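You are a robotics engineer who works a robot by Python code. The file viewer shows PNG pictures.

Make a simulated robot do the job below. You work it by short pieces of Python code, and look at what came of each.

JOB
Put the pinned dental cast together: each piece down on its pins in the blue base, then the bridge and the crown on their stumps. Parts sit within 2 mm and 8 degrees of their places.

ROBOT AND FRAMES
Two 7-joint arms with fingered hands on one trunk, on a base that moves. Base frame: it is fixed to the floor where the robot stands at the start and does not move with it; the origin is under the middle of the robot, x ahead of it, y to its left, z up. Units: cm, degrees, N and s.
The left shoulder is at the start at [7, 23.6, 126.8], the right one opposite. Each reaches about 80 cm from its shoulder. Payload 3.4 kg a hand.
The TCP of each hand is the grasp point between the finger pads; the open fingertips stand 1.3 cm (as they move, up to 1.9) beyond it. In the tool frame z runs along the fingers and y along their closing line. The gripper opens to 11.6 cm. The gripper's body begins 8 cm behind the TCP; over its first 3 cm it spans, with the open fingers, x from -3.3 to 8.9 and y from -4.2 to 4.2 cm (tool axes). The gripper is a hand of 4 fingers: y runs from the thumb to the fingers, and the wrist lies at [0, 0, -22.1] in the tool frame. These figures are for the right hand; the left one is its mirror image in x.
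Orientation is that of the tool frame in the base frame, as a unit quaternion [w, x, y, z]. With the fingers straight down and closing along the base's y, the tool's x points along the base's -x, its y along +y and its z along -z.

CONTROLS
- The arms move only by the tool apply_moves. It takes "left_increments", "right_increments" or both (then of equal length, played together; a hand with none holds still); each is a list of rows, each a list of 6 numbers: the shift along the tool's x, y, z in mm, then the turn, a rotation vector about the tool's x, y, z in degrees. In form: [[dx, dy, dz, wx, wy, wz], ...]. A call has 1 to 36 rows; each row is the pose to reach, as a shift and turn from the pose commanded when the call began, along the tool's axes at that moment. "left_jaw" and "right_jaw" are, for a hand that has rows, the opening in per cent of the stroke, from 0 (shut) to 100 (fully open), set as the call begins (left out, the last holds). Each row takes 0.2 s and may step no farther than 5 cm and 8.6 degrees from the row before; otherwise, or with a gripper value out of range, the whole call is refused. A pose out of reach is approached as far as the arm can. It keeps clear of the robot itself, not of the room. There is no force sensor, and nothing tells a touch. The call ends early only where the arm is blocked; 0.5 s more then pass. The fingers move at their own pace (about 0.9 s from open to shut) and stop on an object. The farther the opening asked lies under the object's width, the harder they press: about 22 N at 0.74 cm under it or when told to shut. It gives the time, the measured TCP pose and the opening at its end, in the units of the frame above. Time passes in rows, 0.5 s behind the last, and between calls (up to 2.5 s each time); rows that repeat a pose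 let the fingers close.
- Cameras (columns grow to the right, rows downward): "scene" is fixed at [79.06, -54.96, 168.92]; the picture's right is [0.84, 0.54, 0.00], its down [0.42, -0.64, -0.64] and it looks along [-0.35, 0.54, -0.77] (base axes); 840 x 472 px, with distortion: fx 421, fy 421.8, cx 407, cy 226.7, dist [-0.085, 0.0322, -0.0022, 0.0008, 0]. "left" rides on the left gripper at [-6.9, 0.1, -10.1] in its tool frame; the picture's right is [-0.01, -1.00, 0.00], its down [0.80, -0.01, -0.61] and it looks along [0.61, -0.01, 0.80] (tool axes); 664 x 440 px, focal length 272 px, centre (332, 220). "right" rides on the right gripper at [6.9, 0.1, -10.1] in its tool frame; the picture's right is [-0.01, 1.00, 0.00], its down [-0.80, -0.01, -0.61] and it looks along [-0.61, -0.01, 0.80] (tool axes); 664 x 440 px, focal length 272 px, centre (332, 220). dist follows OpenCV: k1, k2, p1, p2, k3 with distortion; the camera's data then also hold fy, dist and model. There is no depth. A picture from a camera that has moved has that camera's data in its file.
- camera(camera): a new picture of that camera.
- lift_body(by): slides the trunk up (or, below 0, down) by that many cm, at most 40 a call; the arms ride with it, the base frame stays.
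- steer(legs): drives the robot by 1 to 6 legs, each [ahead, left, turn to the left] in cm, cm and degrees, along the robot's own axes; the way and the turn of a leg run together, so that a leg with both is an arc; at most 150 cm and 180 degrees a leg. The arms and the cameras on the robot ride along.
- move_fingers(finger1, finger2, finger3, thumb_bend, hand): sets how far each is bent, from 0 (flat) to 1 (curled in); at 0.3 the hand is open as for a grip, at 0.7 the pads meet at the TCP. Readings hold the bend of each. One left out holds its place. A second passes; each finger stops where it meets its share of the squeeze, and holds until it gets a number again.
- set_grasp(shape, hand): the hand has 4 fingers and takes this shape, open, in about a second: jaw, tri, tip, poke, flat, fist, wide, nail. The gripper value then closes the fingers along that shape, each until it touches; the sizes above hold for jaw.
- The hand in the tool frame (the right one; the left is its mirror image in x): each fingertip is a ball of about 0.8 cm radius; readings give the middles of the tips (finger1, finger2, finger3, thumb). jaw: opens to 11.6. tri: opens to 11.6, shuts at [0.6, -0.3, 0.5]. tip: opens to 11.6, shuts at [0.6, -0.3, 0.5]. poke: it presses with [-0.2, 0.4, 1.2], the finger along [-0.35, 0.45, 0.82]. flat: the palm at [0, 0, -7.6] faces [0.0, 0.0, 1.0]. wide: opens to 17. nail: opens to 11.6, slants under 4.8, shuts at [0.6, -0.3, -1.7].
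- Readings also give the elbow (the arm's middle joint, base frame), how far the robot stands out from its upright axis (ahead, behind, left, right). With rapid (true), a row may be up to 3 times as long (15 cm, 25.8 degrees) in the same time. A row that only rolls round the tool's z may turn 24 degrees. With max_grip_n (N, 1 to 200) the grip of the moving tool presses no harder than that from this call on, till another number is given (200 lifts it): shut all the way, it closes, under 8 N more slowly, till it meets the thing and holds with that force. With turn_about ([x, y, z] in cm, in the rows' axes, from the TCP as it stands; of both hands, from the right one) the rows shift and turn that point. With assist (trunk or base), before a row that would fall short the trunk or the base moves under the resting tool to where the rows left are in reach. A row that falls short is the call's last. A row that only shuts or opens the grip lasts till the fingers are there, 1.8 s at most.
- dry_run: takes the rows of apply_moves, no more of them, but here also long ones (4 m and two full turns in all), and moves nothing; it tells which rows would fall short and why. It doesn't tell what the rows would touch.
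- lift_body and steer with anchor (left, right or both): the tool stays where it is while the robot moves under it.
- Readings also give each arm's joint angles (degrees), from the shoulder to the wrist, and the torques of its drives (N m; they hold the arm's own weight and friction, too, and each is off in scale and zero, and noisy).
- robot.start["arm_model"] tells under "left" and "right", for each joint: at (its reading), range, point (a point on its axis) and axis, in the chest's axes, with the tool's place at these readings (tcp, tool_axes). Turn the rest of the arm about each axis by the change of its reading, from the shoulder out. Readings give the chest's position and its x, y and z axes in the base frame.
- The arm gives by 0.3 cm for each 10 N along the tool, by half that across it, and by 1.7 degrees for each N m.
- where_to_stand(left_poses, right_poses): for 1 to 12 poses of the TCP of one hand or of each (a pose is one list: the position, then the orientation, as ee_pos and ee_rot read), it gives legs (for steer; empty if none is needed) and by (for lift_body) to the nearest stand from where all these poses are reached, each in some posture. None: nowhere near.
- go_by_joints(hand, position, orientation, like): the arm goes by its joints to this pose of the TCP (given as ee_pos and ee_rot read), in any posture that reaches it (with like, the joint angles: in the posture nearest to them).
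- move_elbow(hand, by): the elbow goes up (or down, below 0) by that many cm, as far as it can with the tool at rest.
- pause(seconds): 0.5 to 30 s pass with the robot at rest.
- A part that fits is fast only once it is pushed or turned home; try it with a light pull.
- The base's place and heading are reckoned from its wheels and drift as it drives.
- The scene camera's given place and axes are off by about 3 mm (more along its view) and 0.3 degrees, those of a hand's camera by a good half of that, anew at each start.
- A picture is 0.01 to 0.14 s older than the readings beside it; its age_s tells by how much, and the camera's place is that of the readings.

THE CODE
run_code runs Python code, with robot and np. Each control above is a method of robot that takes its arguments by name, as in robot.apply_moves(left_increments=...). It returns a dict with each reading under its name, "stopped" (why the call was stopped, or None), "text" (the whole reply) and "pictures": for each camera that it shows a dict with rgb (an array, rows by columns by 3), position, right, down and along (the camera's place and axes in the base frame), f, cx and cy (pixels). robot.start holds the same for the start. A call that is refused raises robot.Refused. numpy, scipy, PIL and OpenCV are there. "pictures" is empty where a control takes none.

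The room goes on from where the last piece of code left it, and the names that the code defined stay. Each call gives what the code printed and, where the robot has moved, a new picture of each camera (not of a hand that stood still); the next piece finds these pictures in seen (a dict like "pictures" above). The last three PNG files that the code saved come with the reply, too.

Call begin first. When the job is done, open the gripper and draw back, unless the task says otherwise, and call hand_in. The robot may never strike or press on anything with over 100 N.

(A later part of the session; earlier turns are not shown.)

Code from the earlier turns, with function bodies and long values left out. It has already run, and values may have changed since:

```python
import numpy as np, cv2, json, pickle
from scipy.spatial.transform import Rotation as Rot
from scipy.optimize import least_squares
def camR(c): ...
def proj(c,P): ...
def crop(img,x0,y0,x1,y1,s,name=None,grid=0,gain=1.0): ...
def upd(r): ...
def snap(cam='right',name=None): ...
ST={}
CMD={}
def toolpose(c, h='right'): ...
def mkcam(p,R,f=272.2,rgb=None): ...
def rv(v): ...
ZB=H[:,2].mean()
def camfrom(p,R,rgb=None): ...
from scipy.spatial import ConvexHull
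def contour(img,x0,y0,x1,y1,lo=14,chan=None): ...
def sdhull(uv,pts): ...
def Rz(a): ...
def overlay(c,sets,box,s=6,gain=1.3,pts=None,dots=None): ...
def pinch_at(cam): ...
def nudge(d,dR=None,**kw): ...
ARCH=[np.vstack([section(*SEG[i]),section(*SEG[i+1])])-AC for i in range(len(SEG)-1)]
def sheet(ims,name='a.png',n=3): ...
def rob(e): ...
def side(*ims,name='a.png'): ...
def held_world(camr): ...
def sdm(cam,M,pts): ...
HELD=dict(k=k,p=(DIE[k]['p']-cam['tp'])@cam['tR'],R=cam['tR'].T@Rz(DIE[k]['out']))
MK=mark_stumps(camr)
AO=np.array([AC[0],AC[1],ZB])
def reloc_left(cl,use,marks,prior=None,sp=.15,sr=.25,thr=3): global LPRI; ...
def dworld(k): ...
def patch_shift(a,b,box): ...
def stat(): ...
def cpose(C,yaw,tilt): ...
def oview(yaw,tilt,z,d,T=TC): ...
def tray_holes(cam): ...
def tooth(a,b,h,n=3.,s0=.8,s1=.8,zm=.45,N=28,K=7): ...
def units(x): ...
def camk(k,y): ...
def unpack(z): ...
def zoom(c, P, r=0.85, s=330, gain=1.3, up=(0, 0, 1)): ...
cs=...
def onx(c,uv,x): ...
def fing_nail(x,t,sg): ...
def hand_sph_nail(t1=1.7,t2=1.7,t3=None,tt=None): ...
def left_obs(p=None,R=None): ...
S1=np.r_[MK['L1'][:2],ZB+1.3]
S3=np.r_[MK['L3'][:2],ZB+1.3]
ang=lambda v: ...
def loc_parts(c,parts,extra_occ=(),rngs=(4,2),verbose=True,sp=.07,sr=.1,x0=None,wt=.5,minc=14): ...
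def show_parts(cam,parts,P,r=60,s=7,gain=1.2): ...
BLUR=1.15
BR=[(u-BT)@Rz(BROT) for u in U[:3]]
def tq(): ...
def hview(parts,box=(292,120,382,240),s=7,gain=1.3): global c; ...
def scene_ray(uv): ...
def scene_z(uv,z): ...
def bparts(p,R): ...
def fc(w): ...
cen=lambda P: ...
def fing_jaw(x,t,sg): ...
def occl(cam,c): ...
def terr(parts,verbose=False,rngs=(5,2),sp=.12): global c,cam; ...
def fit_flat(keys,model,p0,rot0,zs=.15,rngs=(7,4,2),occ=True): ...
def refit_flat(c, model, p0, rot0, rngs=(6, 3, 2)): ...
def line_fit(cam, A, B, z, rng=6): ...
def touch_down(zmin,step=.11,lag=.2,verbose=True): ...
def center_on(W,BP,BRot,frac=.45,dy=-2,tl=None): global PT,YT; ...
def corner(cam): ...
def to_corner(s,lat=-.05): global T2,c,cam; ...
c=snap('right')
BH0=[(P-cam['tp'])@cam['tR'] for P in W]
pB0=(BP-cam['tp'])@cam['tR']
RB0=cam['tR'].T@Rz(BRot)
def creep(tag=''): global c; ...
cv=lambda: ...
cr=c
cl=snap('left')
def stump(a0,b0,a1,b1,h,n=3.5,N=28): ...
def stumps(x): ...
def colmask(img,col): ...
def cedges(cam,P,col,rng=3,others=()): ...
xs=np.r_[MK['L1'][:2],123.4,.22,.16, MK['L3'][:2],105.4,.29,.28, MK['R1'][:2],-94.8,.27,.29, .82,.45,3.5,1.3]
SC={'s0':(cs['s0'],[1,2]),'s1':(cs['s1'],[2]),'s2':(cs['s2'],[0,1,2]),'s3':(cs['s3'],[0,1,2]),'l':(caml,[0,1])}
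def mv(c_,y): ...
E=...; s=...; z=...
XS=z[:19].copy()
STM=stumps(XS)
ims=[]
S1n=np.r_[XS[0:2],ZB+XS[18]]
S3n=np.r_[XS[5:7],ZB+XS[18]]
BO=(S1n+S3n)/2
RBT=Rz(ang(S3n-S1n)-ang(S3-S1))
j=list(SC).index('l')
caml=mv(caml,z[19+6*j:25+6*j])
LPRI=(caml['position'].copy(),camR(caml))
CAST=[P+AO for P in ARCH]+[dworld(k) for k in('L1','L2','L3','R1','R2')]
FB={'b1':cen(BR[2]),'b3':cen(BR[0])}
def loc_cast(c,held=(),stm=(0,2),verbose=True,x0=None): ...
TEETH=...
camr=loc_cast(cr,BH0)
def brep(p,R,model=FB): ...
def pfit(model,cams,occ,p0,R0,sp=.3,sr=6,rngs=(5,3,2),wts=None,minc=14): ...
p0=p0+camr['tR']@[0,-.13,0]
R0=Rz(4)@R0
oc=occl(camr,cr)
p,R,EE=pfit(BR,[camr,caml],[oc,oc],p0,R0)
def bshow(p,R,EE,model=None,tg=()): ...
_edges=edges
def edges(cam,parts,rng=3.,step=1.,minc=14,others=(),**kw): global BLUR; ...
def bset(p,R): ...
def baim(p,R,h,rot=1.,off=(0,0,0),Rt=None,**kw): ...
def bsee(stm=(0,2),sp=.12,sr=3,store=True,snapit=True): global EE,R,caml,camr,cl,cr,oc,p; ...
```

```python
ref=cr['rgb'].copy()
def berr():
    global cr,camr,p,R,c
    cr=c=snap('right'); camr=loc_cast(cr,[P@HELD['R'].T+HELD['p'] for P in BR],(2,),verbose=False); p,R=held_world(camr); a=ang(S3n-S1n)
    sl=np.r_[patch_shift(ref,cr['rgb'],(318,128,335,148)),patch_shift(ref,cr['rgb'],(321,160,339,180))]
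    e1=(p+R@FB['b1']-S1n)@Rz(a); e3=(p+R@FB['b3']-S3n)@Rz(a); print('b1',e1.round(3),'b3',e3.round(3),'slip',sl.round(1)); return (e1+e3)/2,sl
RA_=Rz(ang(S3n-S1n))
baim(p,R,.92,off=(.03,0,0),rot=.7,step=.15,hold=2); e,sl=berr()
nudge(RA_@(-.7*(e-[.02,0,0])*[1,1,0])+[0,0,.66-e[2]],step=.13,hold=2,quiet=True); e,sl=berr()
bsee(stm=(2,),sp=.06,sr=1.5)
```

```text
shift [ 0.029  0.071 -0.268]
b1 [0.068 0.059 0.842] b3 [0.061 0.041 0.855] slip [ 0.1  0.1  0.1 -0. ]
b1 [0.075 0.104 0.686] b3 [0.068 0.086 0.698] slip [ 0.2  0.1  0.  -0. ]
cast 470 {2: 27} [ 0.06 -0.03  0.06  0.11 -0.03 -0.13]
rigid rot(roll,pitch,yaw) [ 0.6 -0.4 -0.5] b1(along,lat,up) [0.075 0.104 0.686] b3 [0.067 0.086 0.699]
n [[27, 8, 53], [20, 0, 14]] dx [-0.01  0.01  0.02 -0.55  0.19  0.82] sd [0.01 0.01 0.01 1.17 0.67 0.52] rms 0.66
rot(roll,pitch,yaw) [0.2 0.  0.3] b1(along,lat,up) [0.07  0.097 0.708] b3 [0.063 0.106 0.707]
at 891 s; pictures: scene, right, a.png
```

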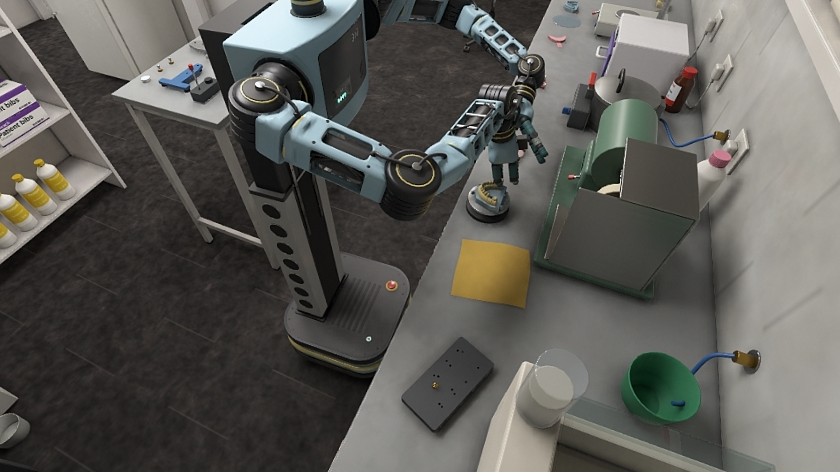

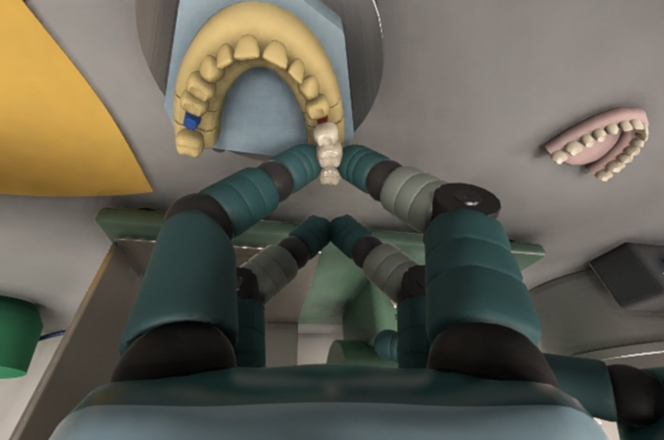

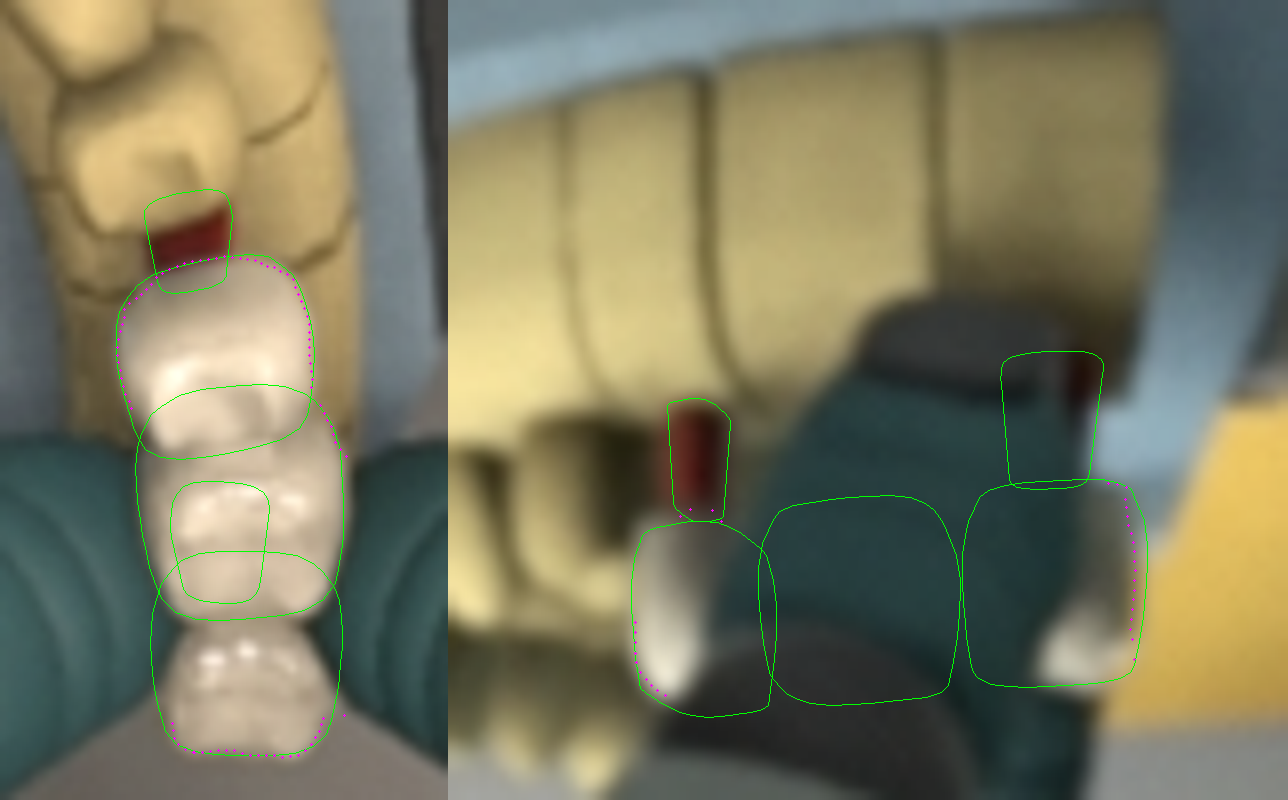

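```python
e,sl=berr()
for i in range(6):
    d=e-[0,0,.63]
    if np.abs(d[:2]).max()<.025 and abs(d[2])<.06: break
    nudge(RA_@(-.65*d),step=.1,hold=1,quiet=True); e,sl=berr()
bsee(stm=(2,),sp=.05,sr=1.0,store=False)
side(crop(cr['rgb'],300,95,355,160,12,grid=5,gain=1.1),crop(cl['rgb'],310,48,385,100,10,grid=5,gain=1.5),name='b.png')
```

```text
b1 [0.07  0.096 0.706] b3 [0.063 0.106 0.706] slip [ 0.2  0.1  0.1 -0. ]
b1 [ 0.031 -0.062  0.664] b3 [ 0.024 -0.052  0.666] slip [ 0.2  0.2  0.  -0. ]
b1 [0.009 0.029 0.709] b3 [0.002 0.038 0.709] slip [ 0.1  0.1  0.1 -0. ]
b1 [0.02  0.017 0.672] b3 [0.013 0.026 0.671] slip [ 0.2  0.1  0.  -0. ]
cast 483 {2: 28} [ 0.03 -0.07 -0.    0.12 -0.03 -0.13]
rigid rot(roll,pitch,yaw) [0.2 0.  0.3] b1(along,lat,up) [0.02  0.016 0.671] b3 [0.013 0.025 0.67 ]
n [[26, 8, 48], [18, 0, 15]] dx [ 0.   -0.    0.   -0.03 -0.11 -0.27] sd [0.01 0.01 0.01 0.85 0.55 0.46] rms 0.67
rot(roll,pitch,yaw) [ 0.2 -0.1 -0. ] b1(along,lat,up) [0.019 0.016 0.671] b3 [0.012 0.016 0.673]
at 892 s; pictures: scene, a.png, b.png
```

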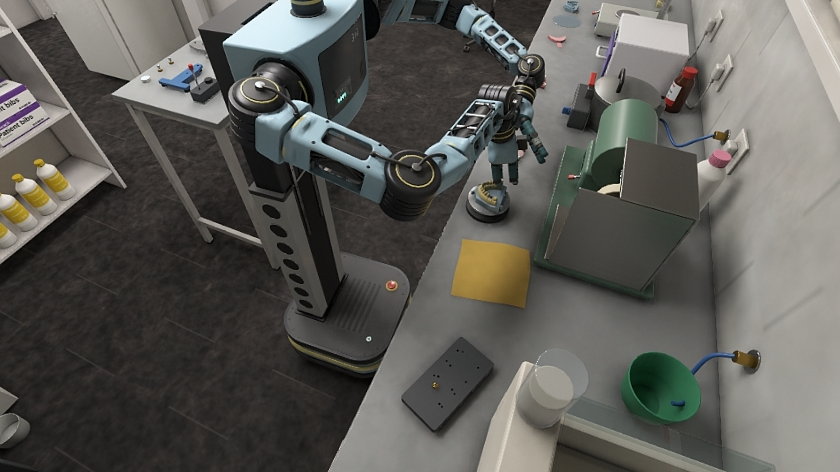

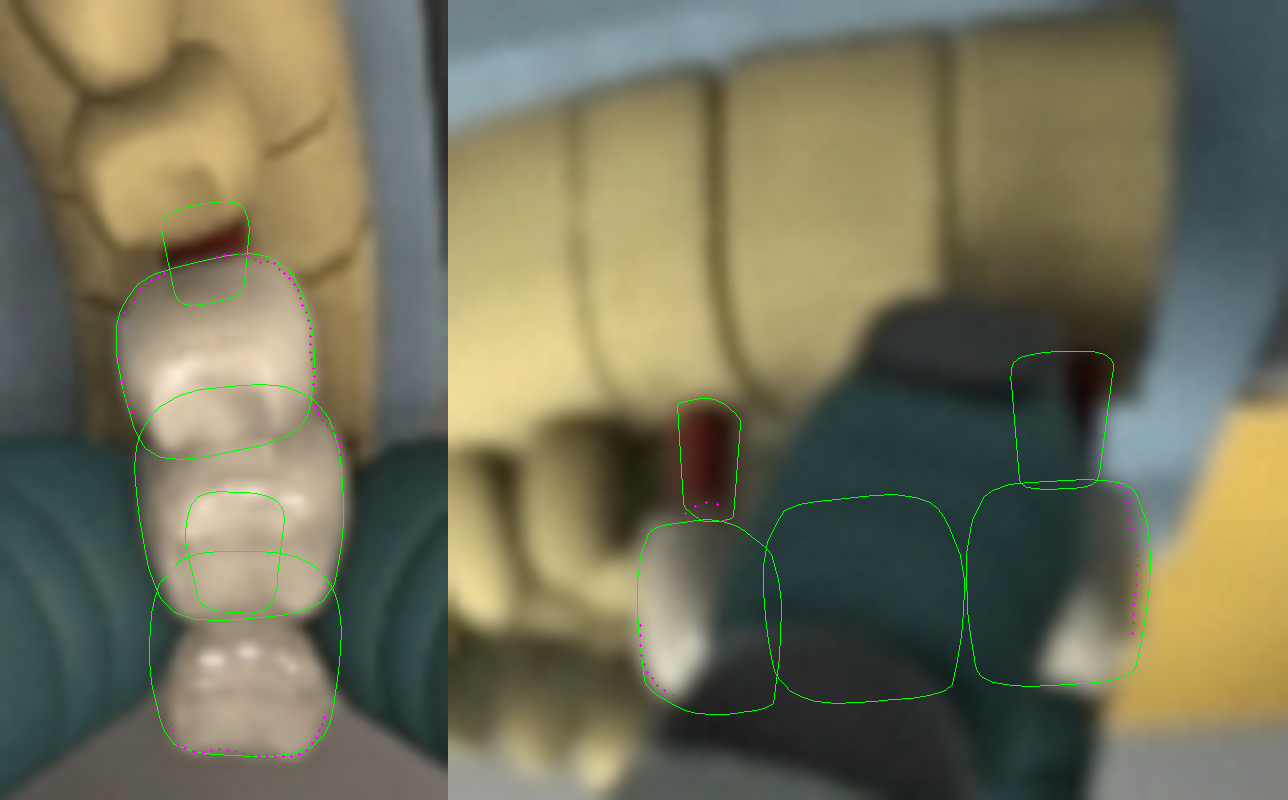

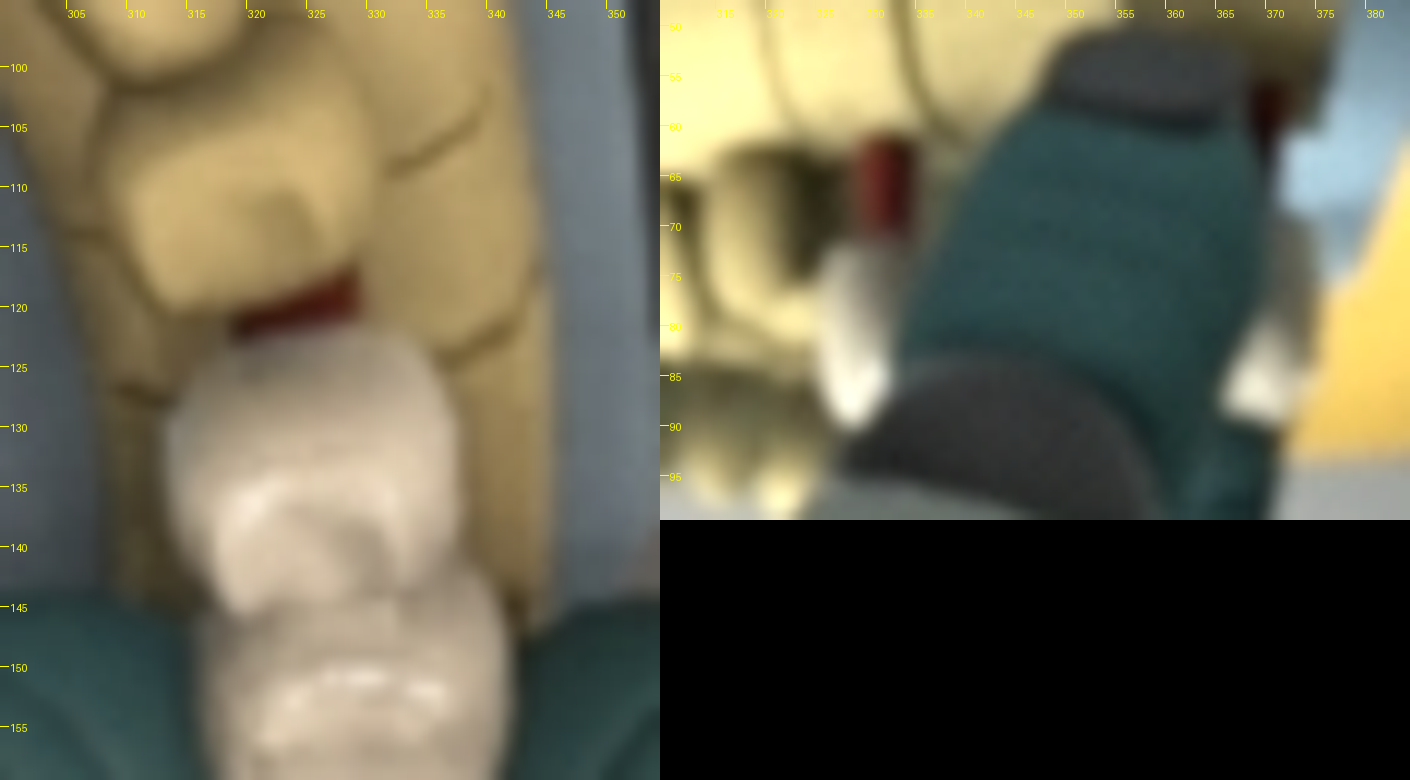

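```python
for i in range(8):
    if np.abs(e[:2]).max()>.04 and e[2]>.42: nudge(RA_@(-.6*e*[1,1,0]),step=.1,hold=1,quiet=True); e,sl=berr(); continue
    nudge(RA_@(-.5*e*[1,1,0])+[0,0,-.1],step=.1,hold=1,quiet=True); e,sl=berr()
    if np.abs(sl).max()>1.6 or e[2]<.2: break
bsee(stm=(2,),sp=.08,sr=3.0,store=False)
side(crop(cr['rgb'],300,105,355,195,8,grid=5,gain=1.1),crop(cl['rgb'],310,38,385,100,11,grid=5,gain=1.5),name='b.png')
```

```text
b1 [-0.06  -0.004  0.54 ] b3 [-0.067  0.007  0.54 ] slip [-1.9  1.3 -0.4  0.6]
cast 495 {2: 26} [ 0.03 -0.08 -0.03  0.11 -0.03 -0.12]
rigid rot(roll,pitch,yaw) [ 0.3 -0.   0.3] b1(along,lat,up) [-0.06  -0.004  0.54 ] b3 [-0.068  0.007  0.54 ]
n [[26, 10, 55], [22, 0, 13]] dx [ 0.04 -0.03 -0.01 -0.42 -2.41  2.75] sd [0.01 0.01 0.01 1.54 0.8  0.51] rms 0.66
rot(roll,pitch,yaw) [-1.2 -2.   3.1] b1(along,lat,up) [-0.025 -0.101  0.501] b3 [-0.036  0.003  0.567]
at 893 s; pictures: scene, a.png, b.png
```

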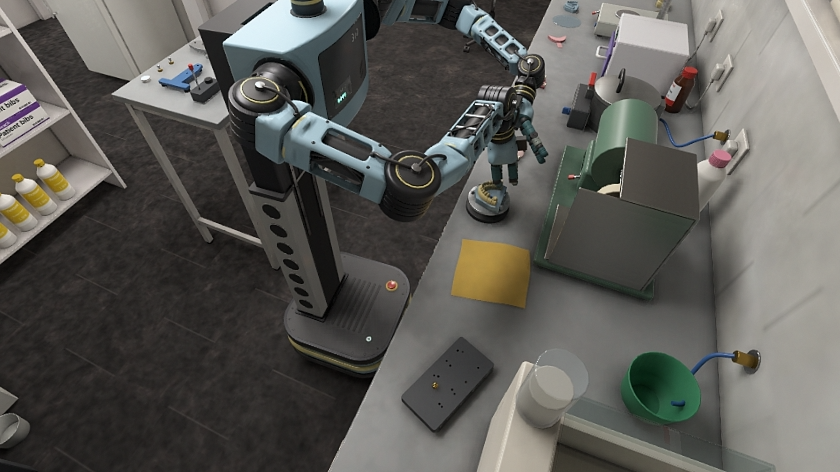

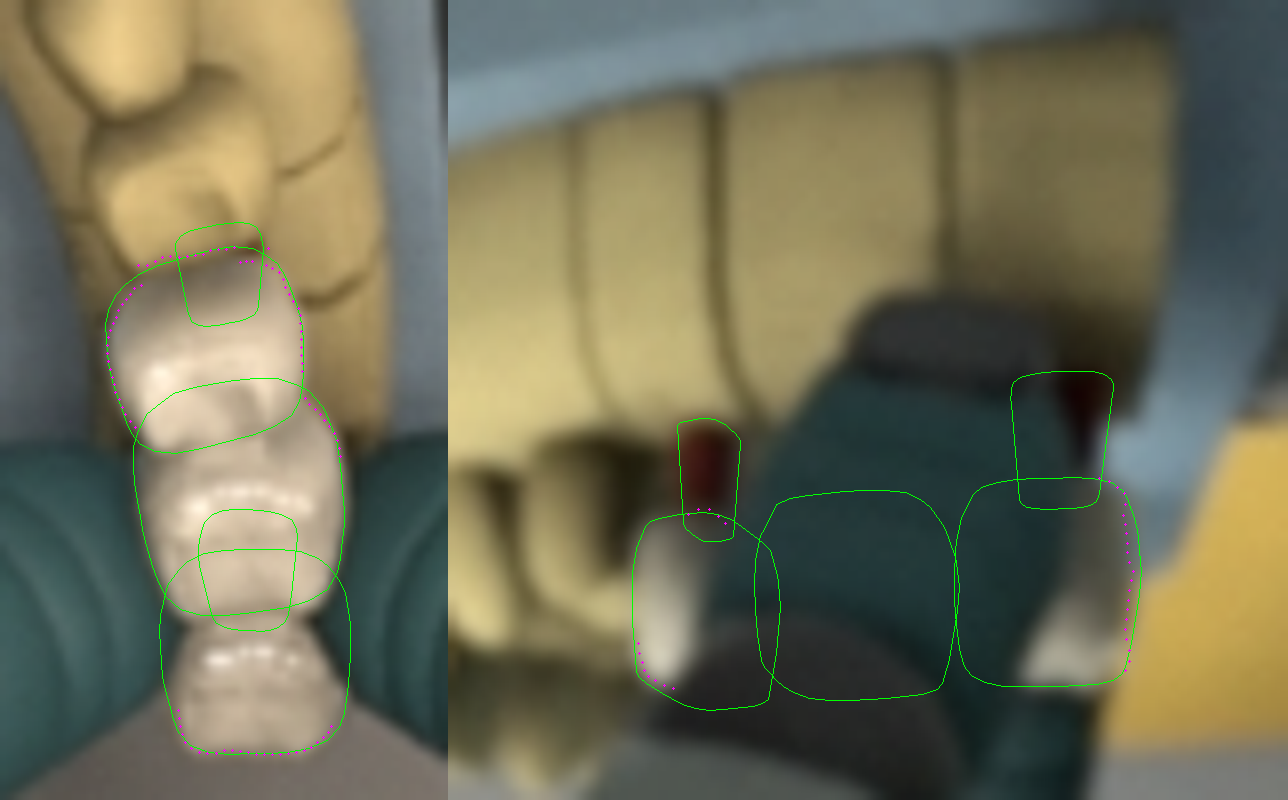

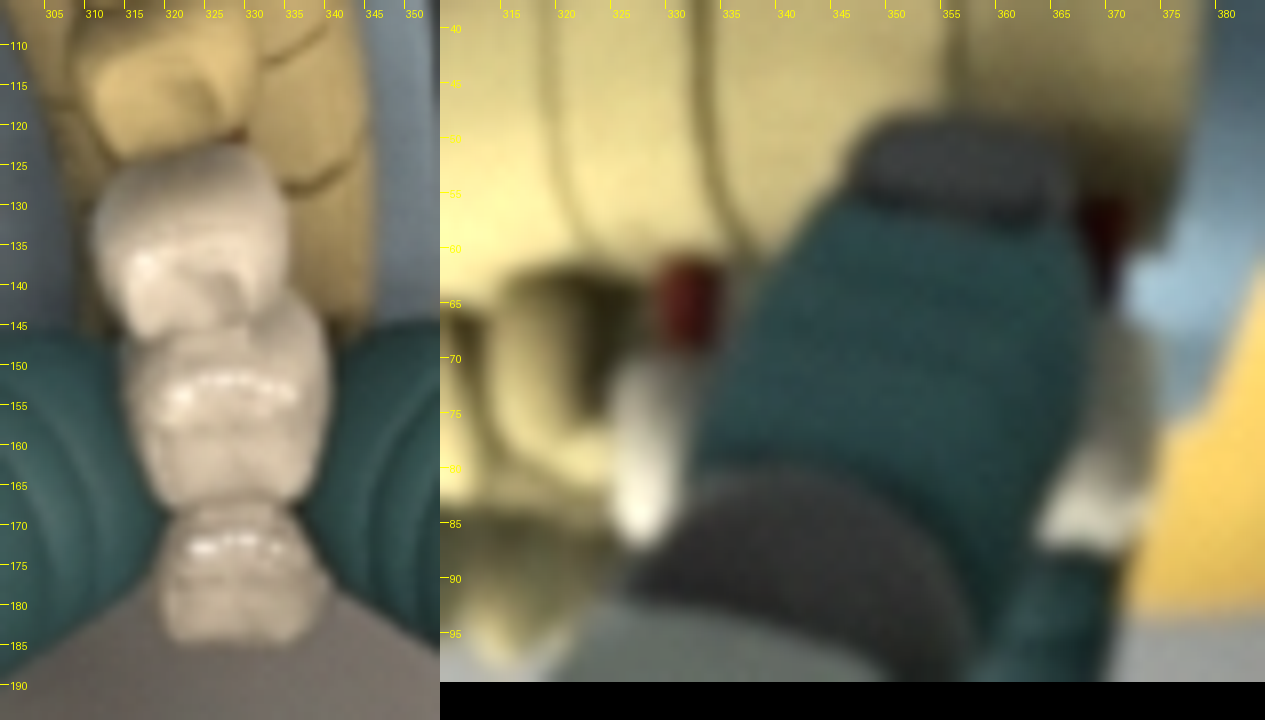

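```python
nudge(RA_@[.06,0,.03],step=.1,hold=1,quiet=True); e,sl=berr()
bsee(stm=(2,),sp=.08,sr=3.0,store=False)
side(crop(cr['rgb'],300,105,355,195,8,grid=5,gain=1.1),crop(cl['rgb'],310,38,385,100,11,grid=5,gain=1.5),name='b.png')
```

```text
b1 [-0.029 -0.023  0.551] b3 [-0.036 -0.013  0.551] slip [-1.9  1.3 -0.5  0.6]
cast 502 {2: 28} [ 0.04 -0.08 -0.04  0.11 -0.03 -0.12]
rigid rot(roll,pitch,yaw) [ 0.2 -0.   0.3] b1(along,lat,up) [-0.028 -0.023  0.55 ] b3 [-0.035 -0.013  0.55 ]
n [[26, 10, 55], [22, 0, 13]] dx [ 0.03 -0.04  0.   -0.78 -2.84  2.81] sd [0.01 0.01 0.01 1.52 0.79 0.5 ] rms 0.7
rot(roll,pitch,yaw) [-1.7 -2.2  3.1] b1(along,lat,up) [-0.002 -0.125  0.517] b3 [-0.013 -0.019  0.59 ]
at 894 s; pictures: scene, a.png, b.png
```

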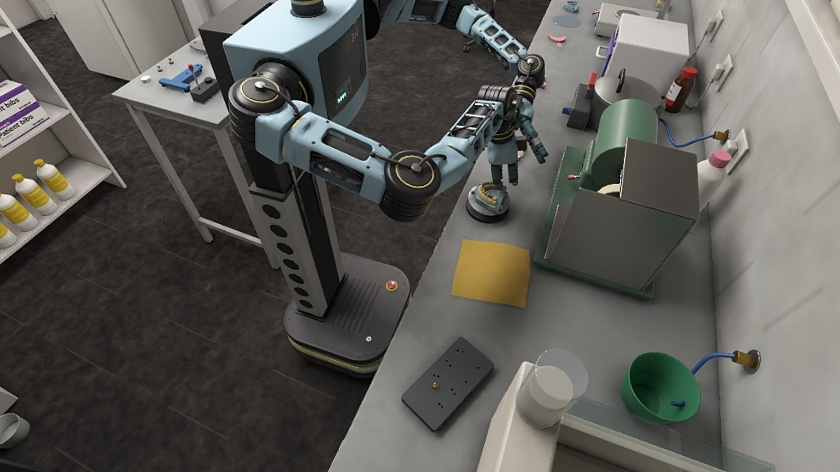

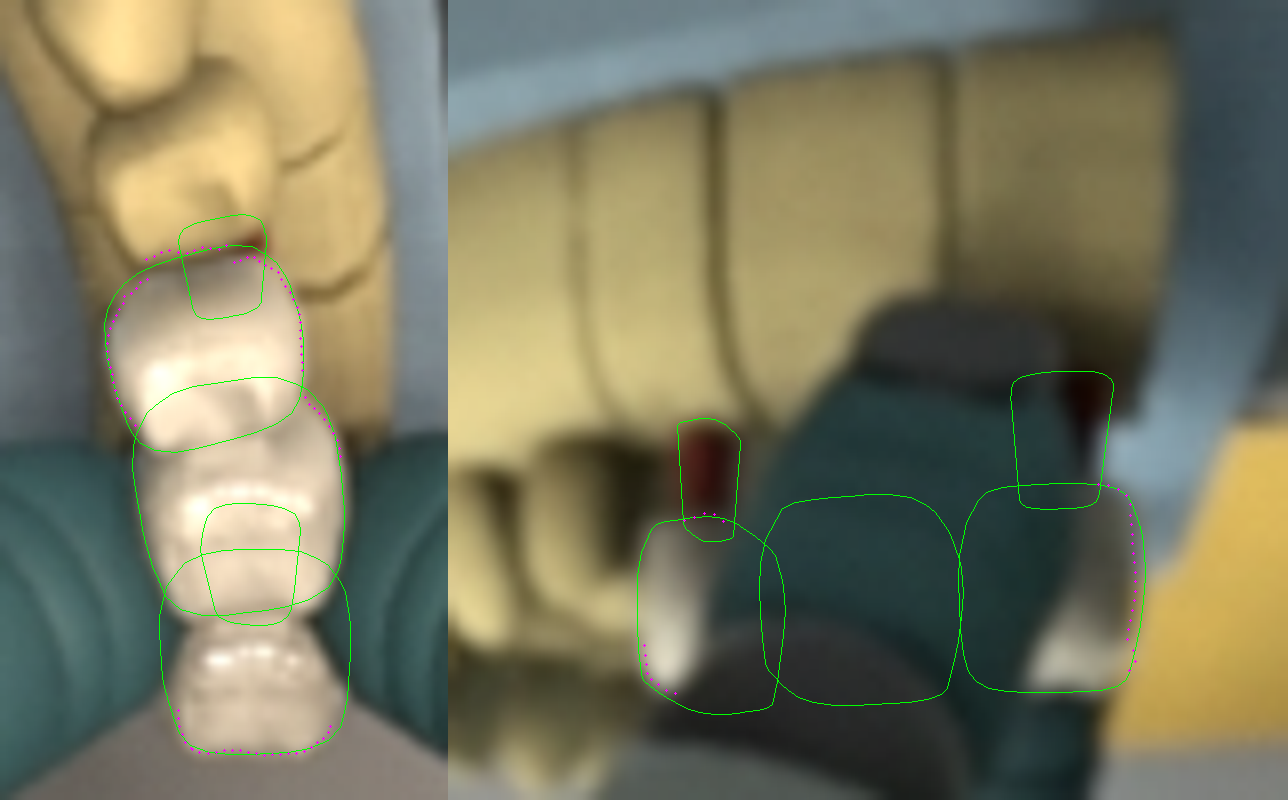

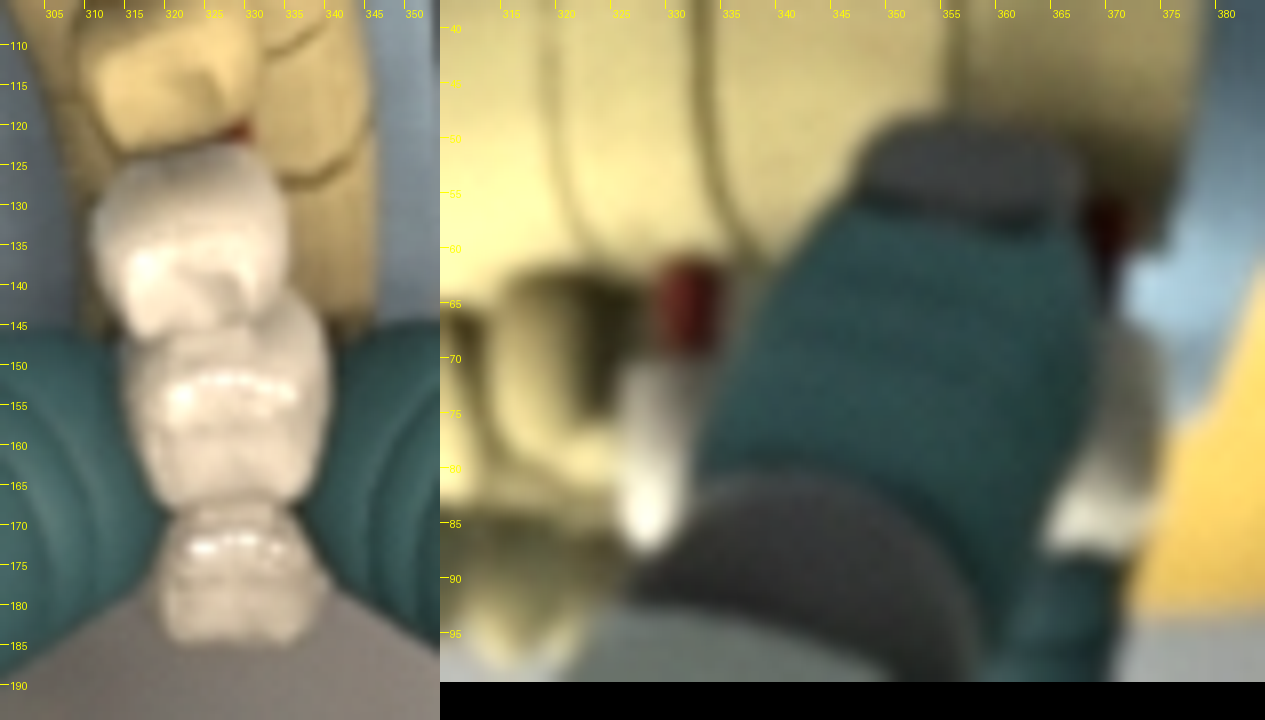

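```python
bset(p,R); ref=cr['rgb'].copy()
dR=rv(RA_@[1.,0,-3.0]); pc=pinch_at(camr); piv=p+R@FB['b3']; d=piv+dR@(pc-piv)-pc+RA_@[.03,.02,.08]; print(d)
nudge(d,dR,step=.05,hold=2,quiet=True); e,sl=berr()
bsee(stm=(2,),sp=.06,sr=1.5)
```

```text
[0.016 0.052 0.082]
b1 [ 0.12  -0.012  0.62 ] b3 [0.112 0.004 0.683] slip [-0.3 -0.3 -0.  -0. ]
cast 506 {2: 27} [-0.01 -0.04  0.06  0.1  -0.03 -0.11]
rigid rot(roll,pitch,yaw) [-0.9 -1.9  0.4] b1(along,lat,up) [ 0.12  -0.012  0.618] b3 [0.112 0.003 0.681]
n [[27, 8, 55], [24, 0, 19]] dx [ 0.01  0.01  0.01 -0.19  0.59 -0.2 ] sd [0.01 0.01 0.01 1.08 0.63 0.47] rms 0.66
rot(roll,pitch,yaw) [-0.9 -1.3  0.3] b1(along,lat,up) [ 0.131 -0.005  0.639] b3 [0.123 0.004 0.682]
at 895 s; pictures: scene, a.png
```

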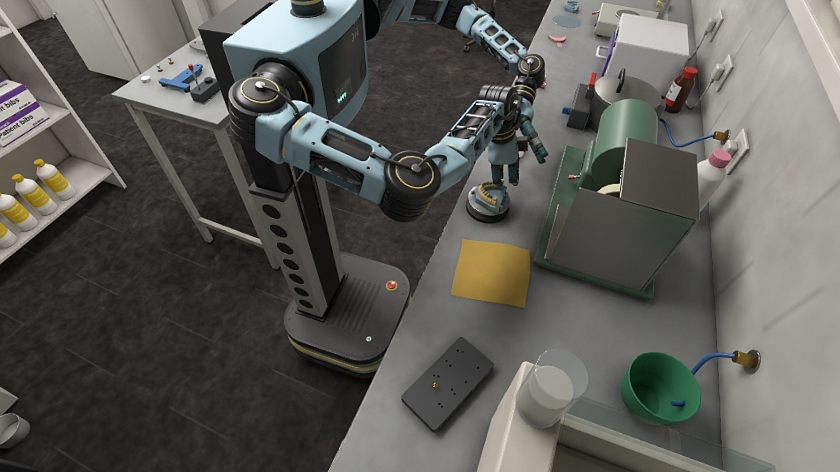

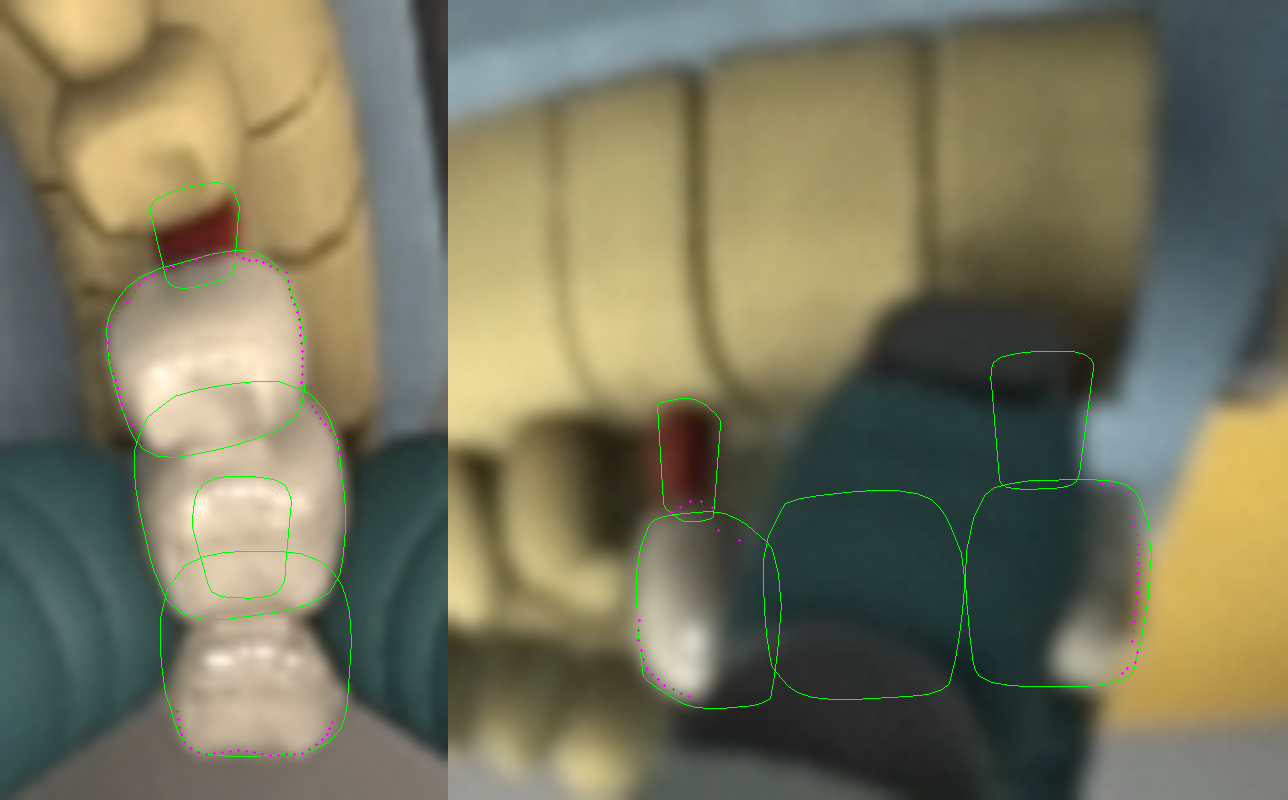

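```python
def lift(by):
    global LPRI
    z0=ST['chest position'][2]; r=robot.lift_body(by=by); upd(r)
    for h in CMD: CMD[h]=(CMD[h][0]+[0,0,by],CMD[h][1])
    LPRI=(LPRI[0]+[0,0,by],LPRI[1]); print('lift',by,'chest dz',round(ST['chest position'][2]-z0,3),'t',ST['time'],r['stopped'])
e,sl=berr(); lift(.15); e,sl=berr(); lift(-.15); e,sl=berr()
```

```text
b1 [ 0.13  -0.004  0.644] b3 [0.122 0.005 0.687] slip [-0.2 -0.3 -0.  -0. ]
lift 0.15 chest dz 0.0 t 895.8 None
b1 [0.114 0.01  0.788] b3 [0.107 0.022 0.833] slip [-0.3 -0.4 -0.  -0. ]
lift -0.15 chest dz 0.0 t 896.7 None
b1 [0.105 0.024 0.624] b3 [0.098 0.036 0.668] slip [-0.2 -0.2 -0.  -0. ]
at 897 s; pictures: scene
```

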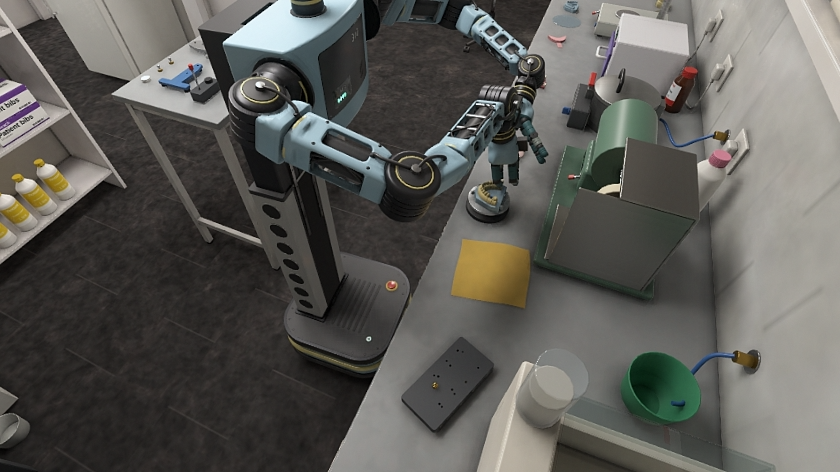

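```python
for i in range(8):
    d=(e-[.012,0,0])*[1,1,0]
    if np.abs(d[:2]).max()<.022: break
    nudge(RA_@(-.5*d),step=.1,hold=1,quiet=True); e,sl=berr()
    if np.abs(sl).max()>1.3: break
bsee(stm=(2,),sp=.05,sr=1.0,store=False)
```

```text
b1 [0.086 0.037 0.626] b3 [0.078 0.05  0.67 ] slip [-0.2 -0.3 -0.  -0. ]
b1 [ 0.044 -0.001  0.642] b3 [0.036 0.011 0.686] slip [-0.2 -0.3 -0.  -0. ]
b1 [ 0.04  -0.005  0.653] b3 [0.032 0.007 0.697] slip [-0.3 -0.3 -0.  -0. ]
b1 [ 0.004 -0.037  0.594] b3 [-0.004 -0.025  0.637] slip [-0.2 -0.2 -0.  -0. ]
b1 [-0.043 -0.079  0.585] b3 [-0.05  -0.067  0.628] slip [-0.2 -0.2 -0.  -0. ]
b1 [-0.035 -0.047  0.626] b3 [-0.043 -0.036  0.669] slip [-0.3 -0.3 -0.  -0. ]
b1 [-0.025 -0.027  0.643] b3 [-0.032 -0.015  0.686] slip [-0.3 -0.3 -0.  -0. ]
b1 [-0.     0.028  0.593] b3 [-0.008  0.039  0.638] slip [-0.3 -0.2 -0.  -0. ]
cast 493 {2: 28} [ 0.07  0.01  0.08  0.11 -0.03 -0.13]
rigid rot(roll,pitch,yaw) [-0.7 -1.3  0.3] b1(along,lat,up) [-0.001  0.028  0.594] b3 [-0.008  0.04   0.639]
n [[26, 9, 53], [23, 0, 15]] dx [-0.02 -0.02  0.    0.17 -0.62 -0.18] sd [0.01 0.01 0.01 0.82 0.54 0.45] rms 0.71
rot(roll,pitch,yaw) [-0.8 -2.   0.2] b1(along,lat,up) [-0.029  0.019  0.585] b3 [-0.037  0.024  0.651]
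at 901 s; pictures: scene, a.png
```

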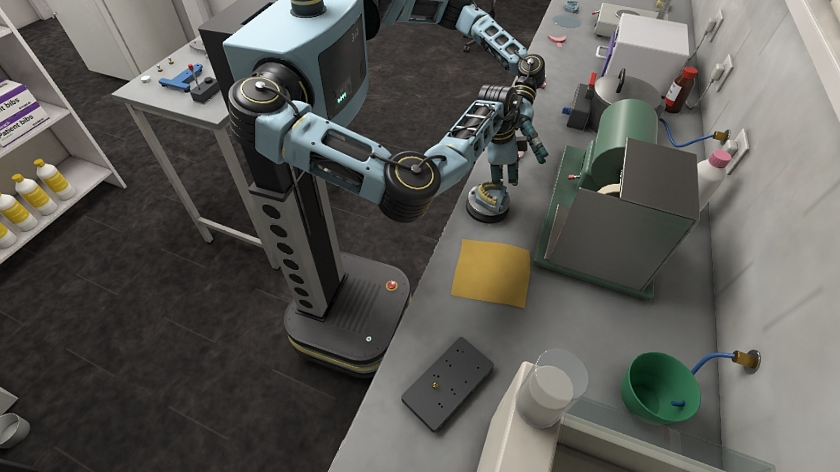

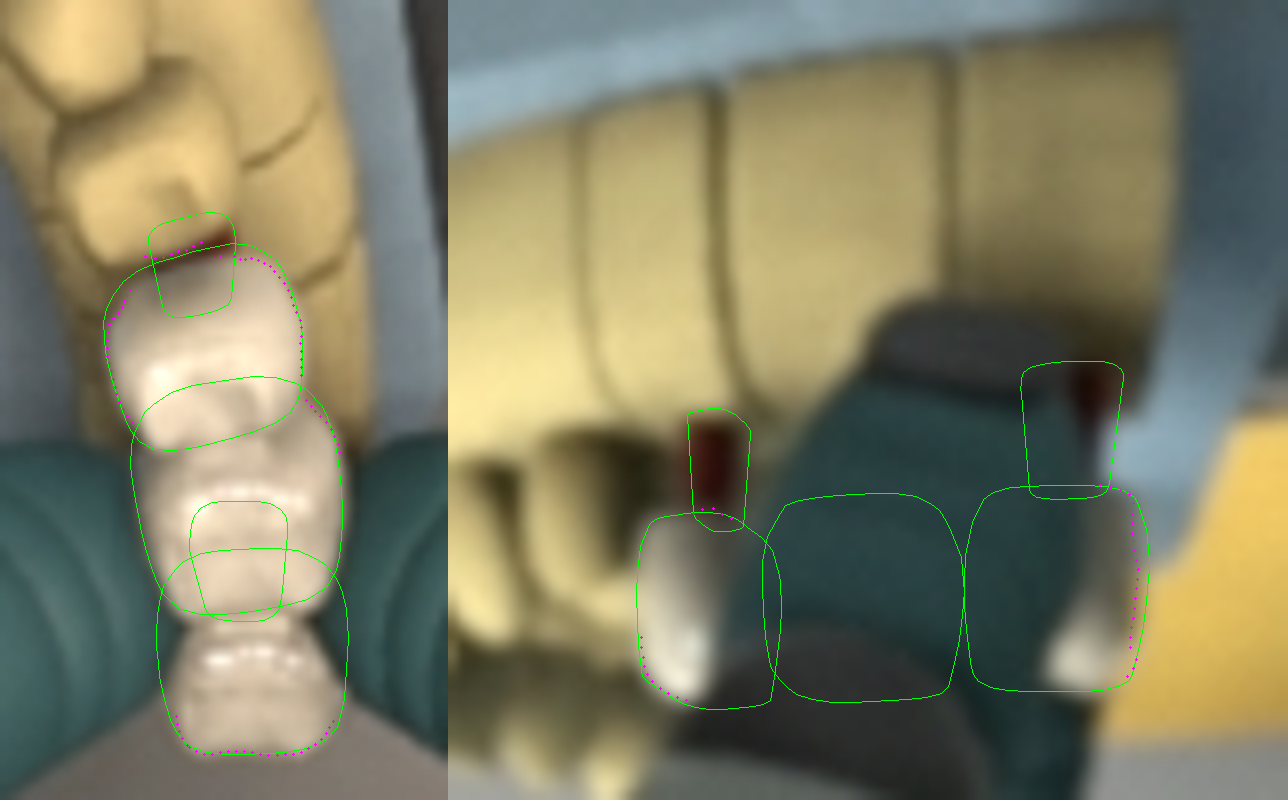

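```python
lift(-.22); e,sl=berr()
def reloc_left_st(cl,idx=(0,),parts=None):
    global LPRI
    c0=mkcam(*LPRI,272.2,cl['rgb']); ref_=LREF; d=np.r_[patch_shift(ref_['rgb'],cl['rgb'],(300,18,345,50))]
    P=np.array([56.0,19.4,ZB+.5]); D=np.linalg.norm(P-ref_['position']); Rl=camR(ref_)
    LPRI=(ref_['position']-Rl[:,0]*d[0]*D*.82/272-np.array([0,0,1.])*d[1]*D*.82/272*.8,Rl); return d
cl=snap('left')
side(crop(cr['rgb'],300,105,355,195,8,grid=5,gain=1.1),crop(cl['rgb'],310,38,385,100,11,grid=5,gain=1.5),name='b.png')
```

```text
lift -0.22 chest dz 0.0 t 901.7 None
b1 [0.055 0.024 0.397] b3 [0.047 0.035 0.439] slip [-0.3  2.1  0.2  0.5]
at 902 s; pictures: scene, b.png
```

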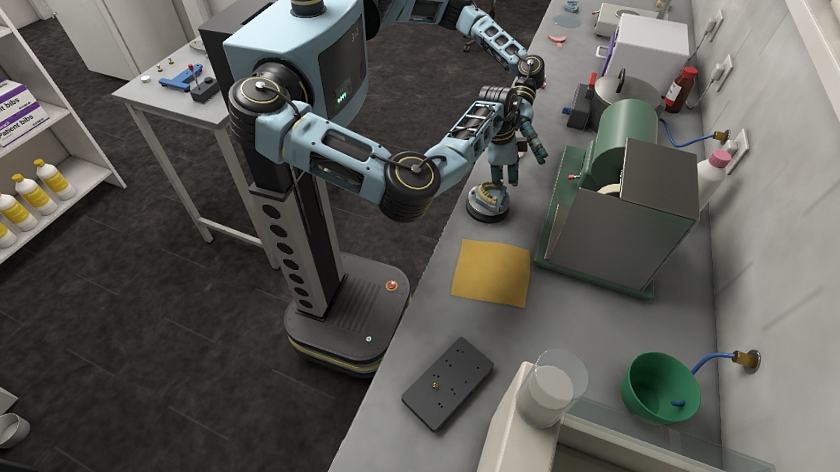

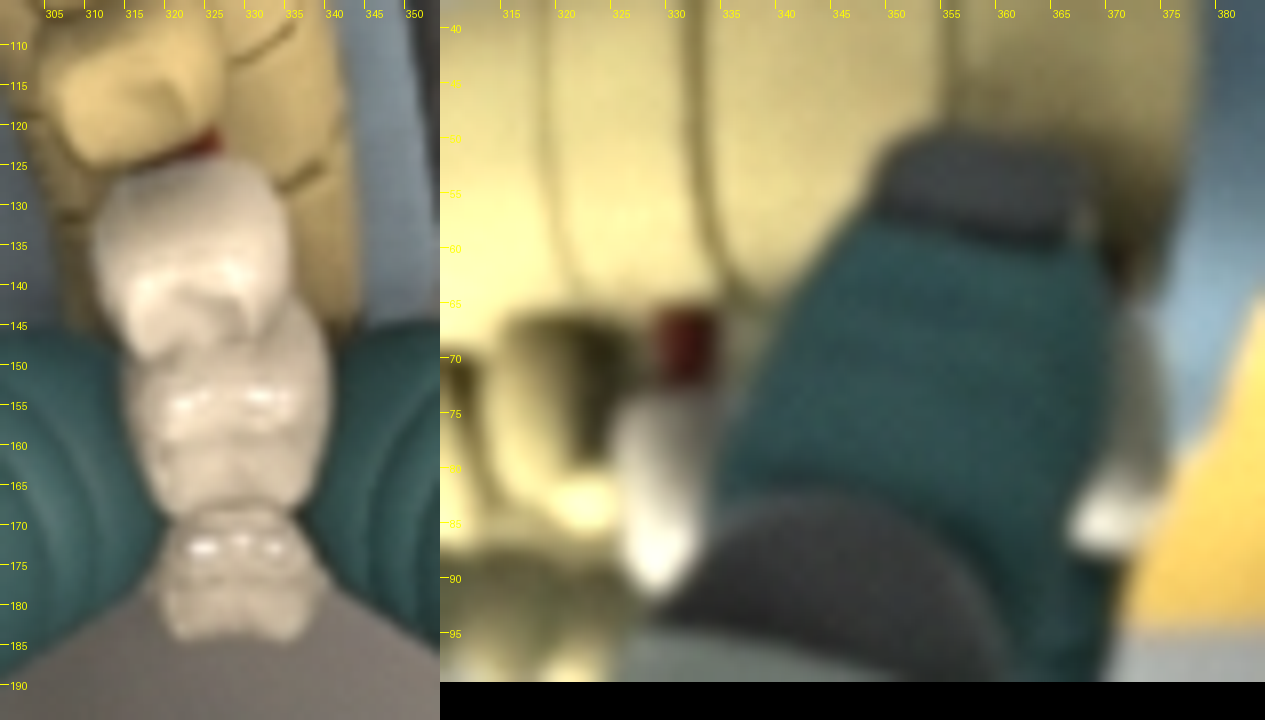

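```python
def loc_left_cast(cl,occ=(),stm=(0,),verbose=True):
    global LPRI
    p0,R0=LPRI; mk=lambda x: mkcam(p0+x[:3],rv(x[3:])@R0,272.2,cl['rgb']); x=np.zeros(6)
    # track the still part of the cast against the reference picture
    P=[];Uv=[]
    for Q,(w_,h_) in LMK:
        u0=proj(LREF,Q)[0]; i0=np.round(u0).astype(int); u1=proj(mk(x),Q)[0]; o=np.round(u1-u0).astype(int)
        d=patch_shift(LREF['rgb'],np.roll(cl['rgb'],(-o[1],-o[0]),(0,1)),(i0[0]-w_,i0[1]-h_,i0[0]+w_,i0[1]+h_))+o; P.append(Q); Uv.append(u0+d)
    s=least_squares(lambda x:np.r_[rob((proj(mk(x),np.array(P))-np.array(Uv)).ravel()/.15),x[:3]/.05,x[3:]/.05],x)
    if verbose: print('left',s.x.round(3),s.fun[:-6].round(1))
    c_=mk(s.x); LPRI=(c_['position'].copy(),camR(c_)); return c_
j=list(SC).index('l'); LREF=mv(SC['l'][0],z[19+6*j:25+6*j])
LMK=[(np.array([55.45,19.0,ZB+.1]),(9,8)),(np.array([56.15,19.45,ZB+.1]),(9,8)),(np.array([57.2,19.95,ZB+.1]),(9,8)),(np.array([55.1,17.6,ZB+1.7]),(9,9))]
caml=loc_left_cast(cl); bsee(stm=(2,),sp=.08,sr=4,store=False,snapit=False)
```

```text
left [ 0.02  -0.054 -0.007  0.    -0.001  0.007] [-0.8  0.8  1.4 -0.  -0.8  0.1  0.6 -1.8]
cast 500 {2: 27} [ 0.05 -0.03  0.07  0.1  -0.03 -0.12]
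rigid rot(roll,pitch,yaw) [-0.7 -1.3  0.3] b1(along,lat,up) [0.055 0.024 0.397] b3 [0.047 0.035 0.439]
n [[25, 9, 49], [21, 0, 14]] dx [-0.03 -0.02  0.05 -1.    3.45  0.21] sd [0.01 0.01 0.01 1.66 0.8  0.55] rms 0.7
rot(roll,pitch,yaw) [-0.1  2.3  0.6] b1(along,lat,up) [-0.002  0.018  0.5  ] b3 [-0.011  0.037  0.424]
at 902 s; pictures: a.png
```

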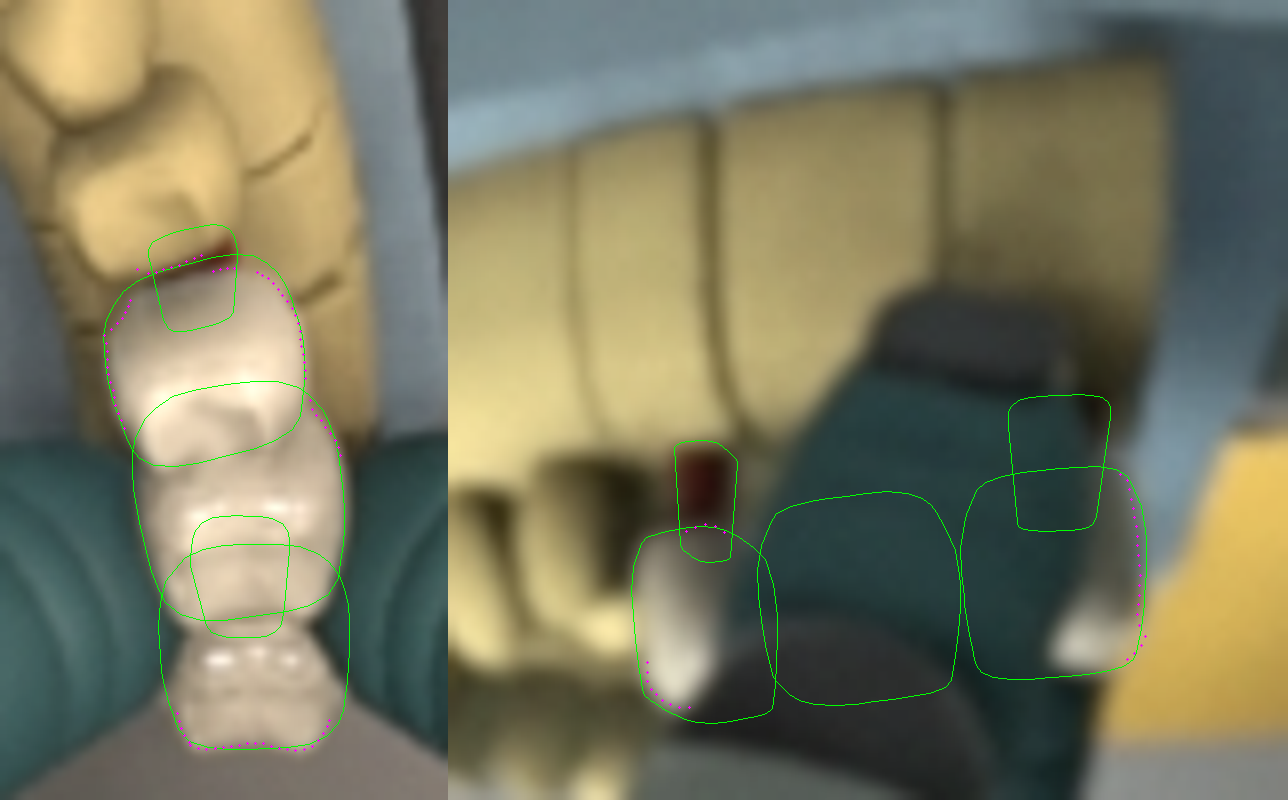

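```python
for d in([-.04,-.02,0],[-.02,-.025,0],[0,-.02,0]):
    nudge(RA_@d,step=.1,hold=1,quiet=True); e,sl=berr()
    if sl[1]<1.0: break
cl=snap('left'); caml=loc_left_cast(cl); bsee(stm=(2,),sp=.08,sr=4,store=False,snapit=False)
```

```text
b1 [ 0.009 -0.02   0.33 ] b3 [ 0.001 -0.009  0.372] slip [0.2 0.3 0.  0. ]
left [ 0.017  0.024 -0.012  0.004  0.002  0.007] [-1.9 -0.   0.9 -0.5 -0.1  0.2  0.5  0.3]
cast 488 {2: 27} [ 0.01  0.02  0.04  0.11 -0.02 -0.13]
rigid rot(roll,pitch,yaw) [-0.7 -1.3  0.3] b1(along,lat,up) [ 0.009 -0.02   0.33 ] b3 [ 0.001 -0.009  0.372]
n [[26, 8, 54], [22, 0, 11]] dx [-0.01 -0.    0.02 -1.71  1.    0.08] sd [0.01 0.01 0.01 1.77 0.88 0.46] rms 0.62
rot(roll,pitch,yaw) [-1.8  0.4  0.4] b1(along,lat,up) [-0.009 -0.03   0.377] b3 [-0.016 -0.016  0.364]
at 903 s; pictures: scene, a.png
```

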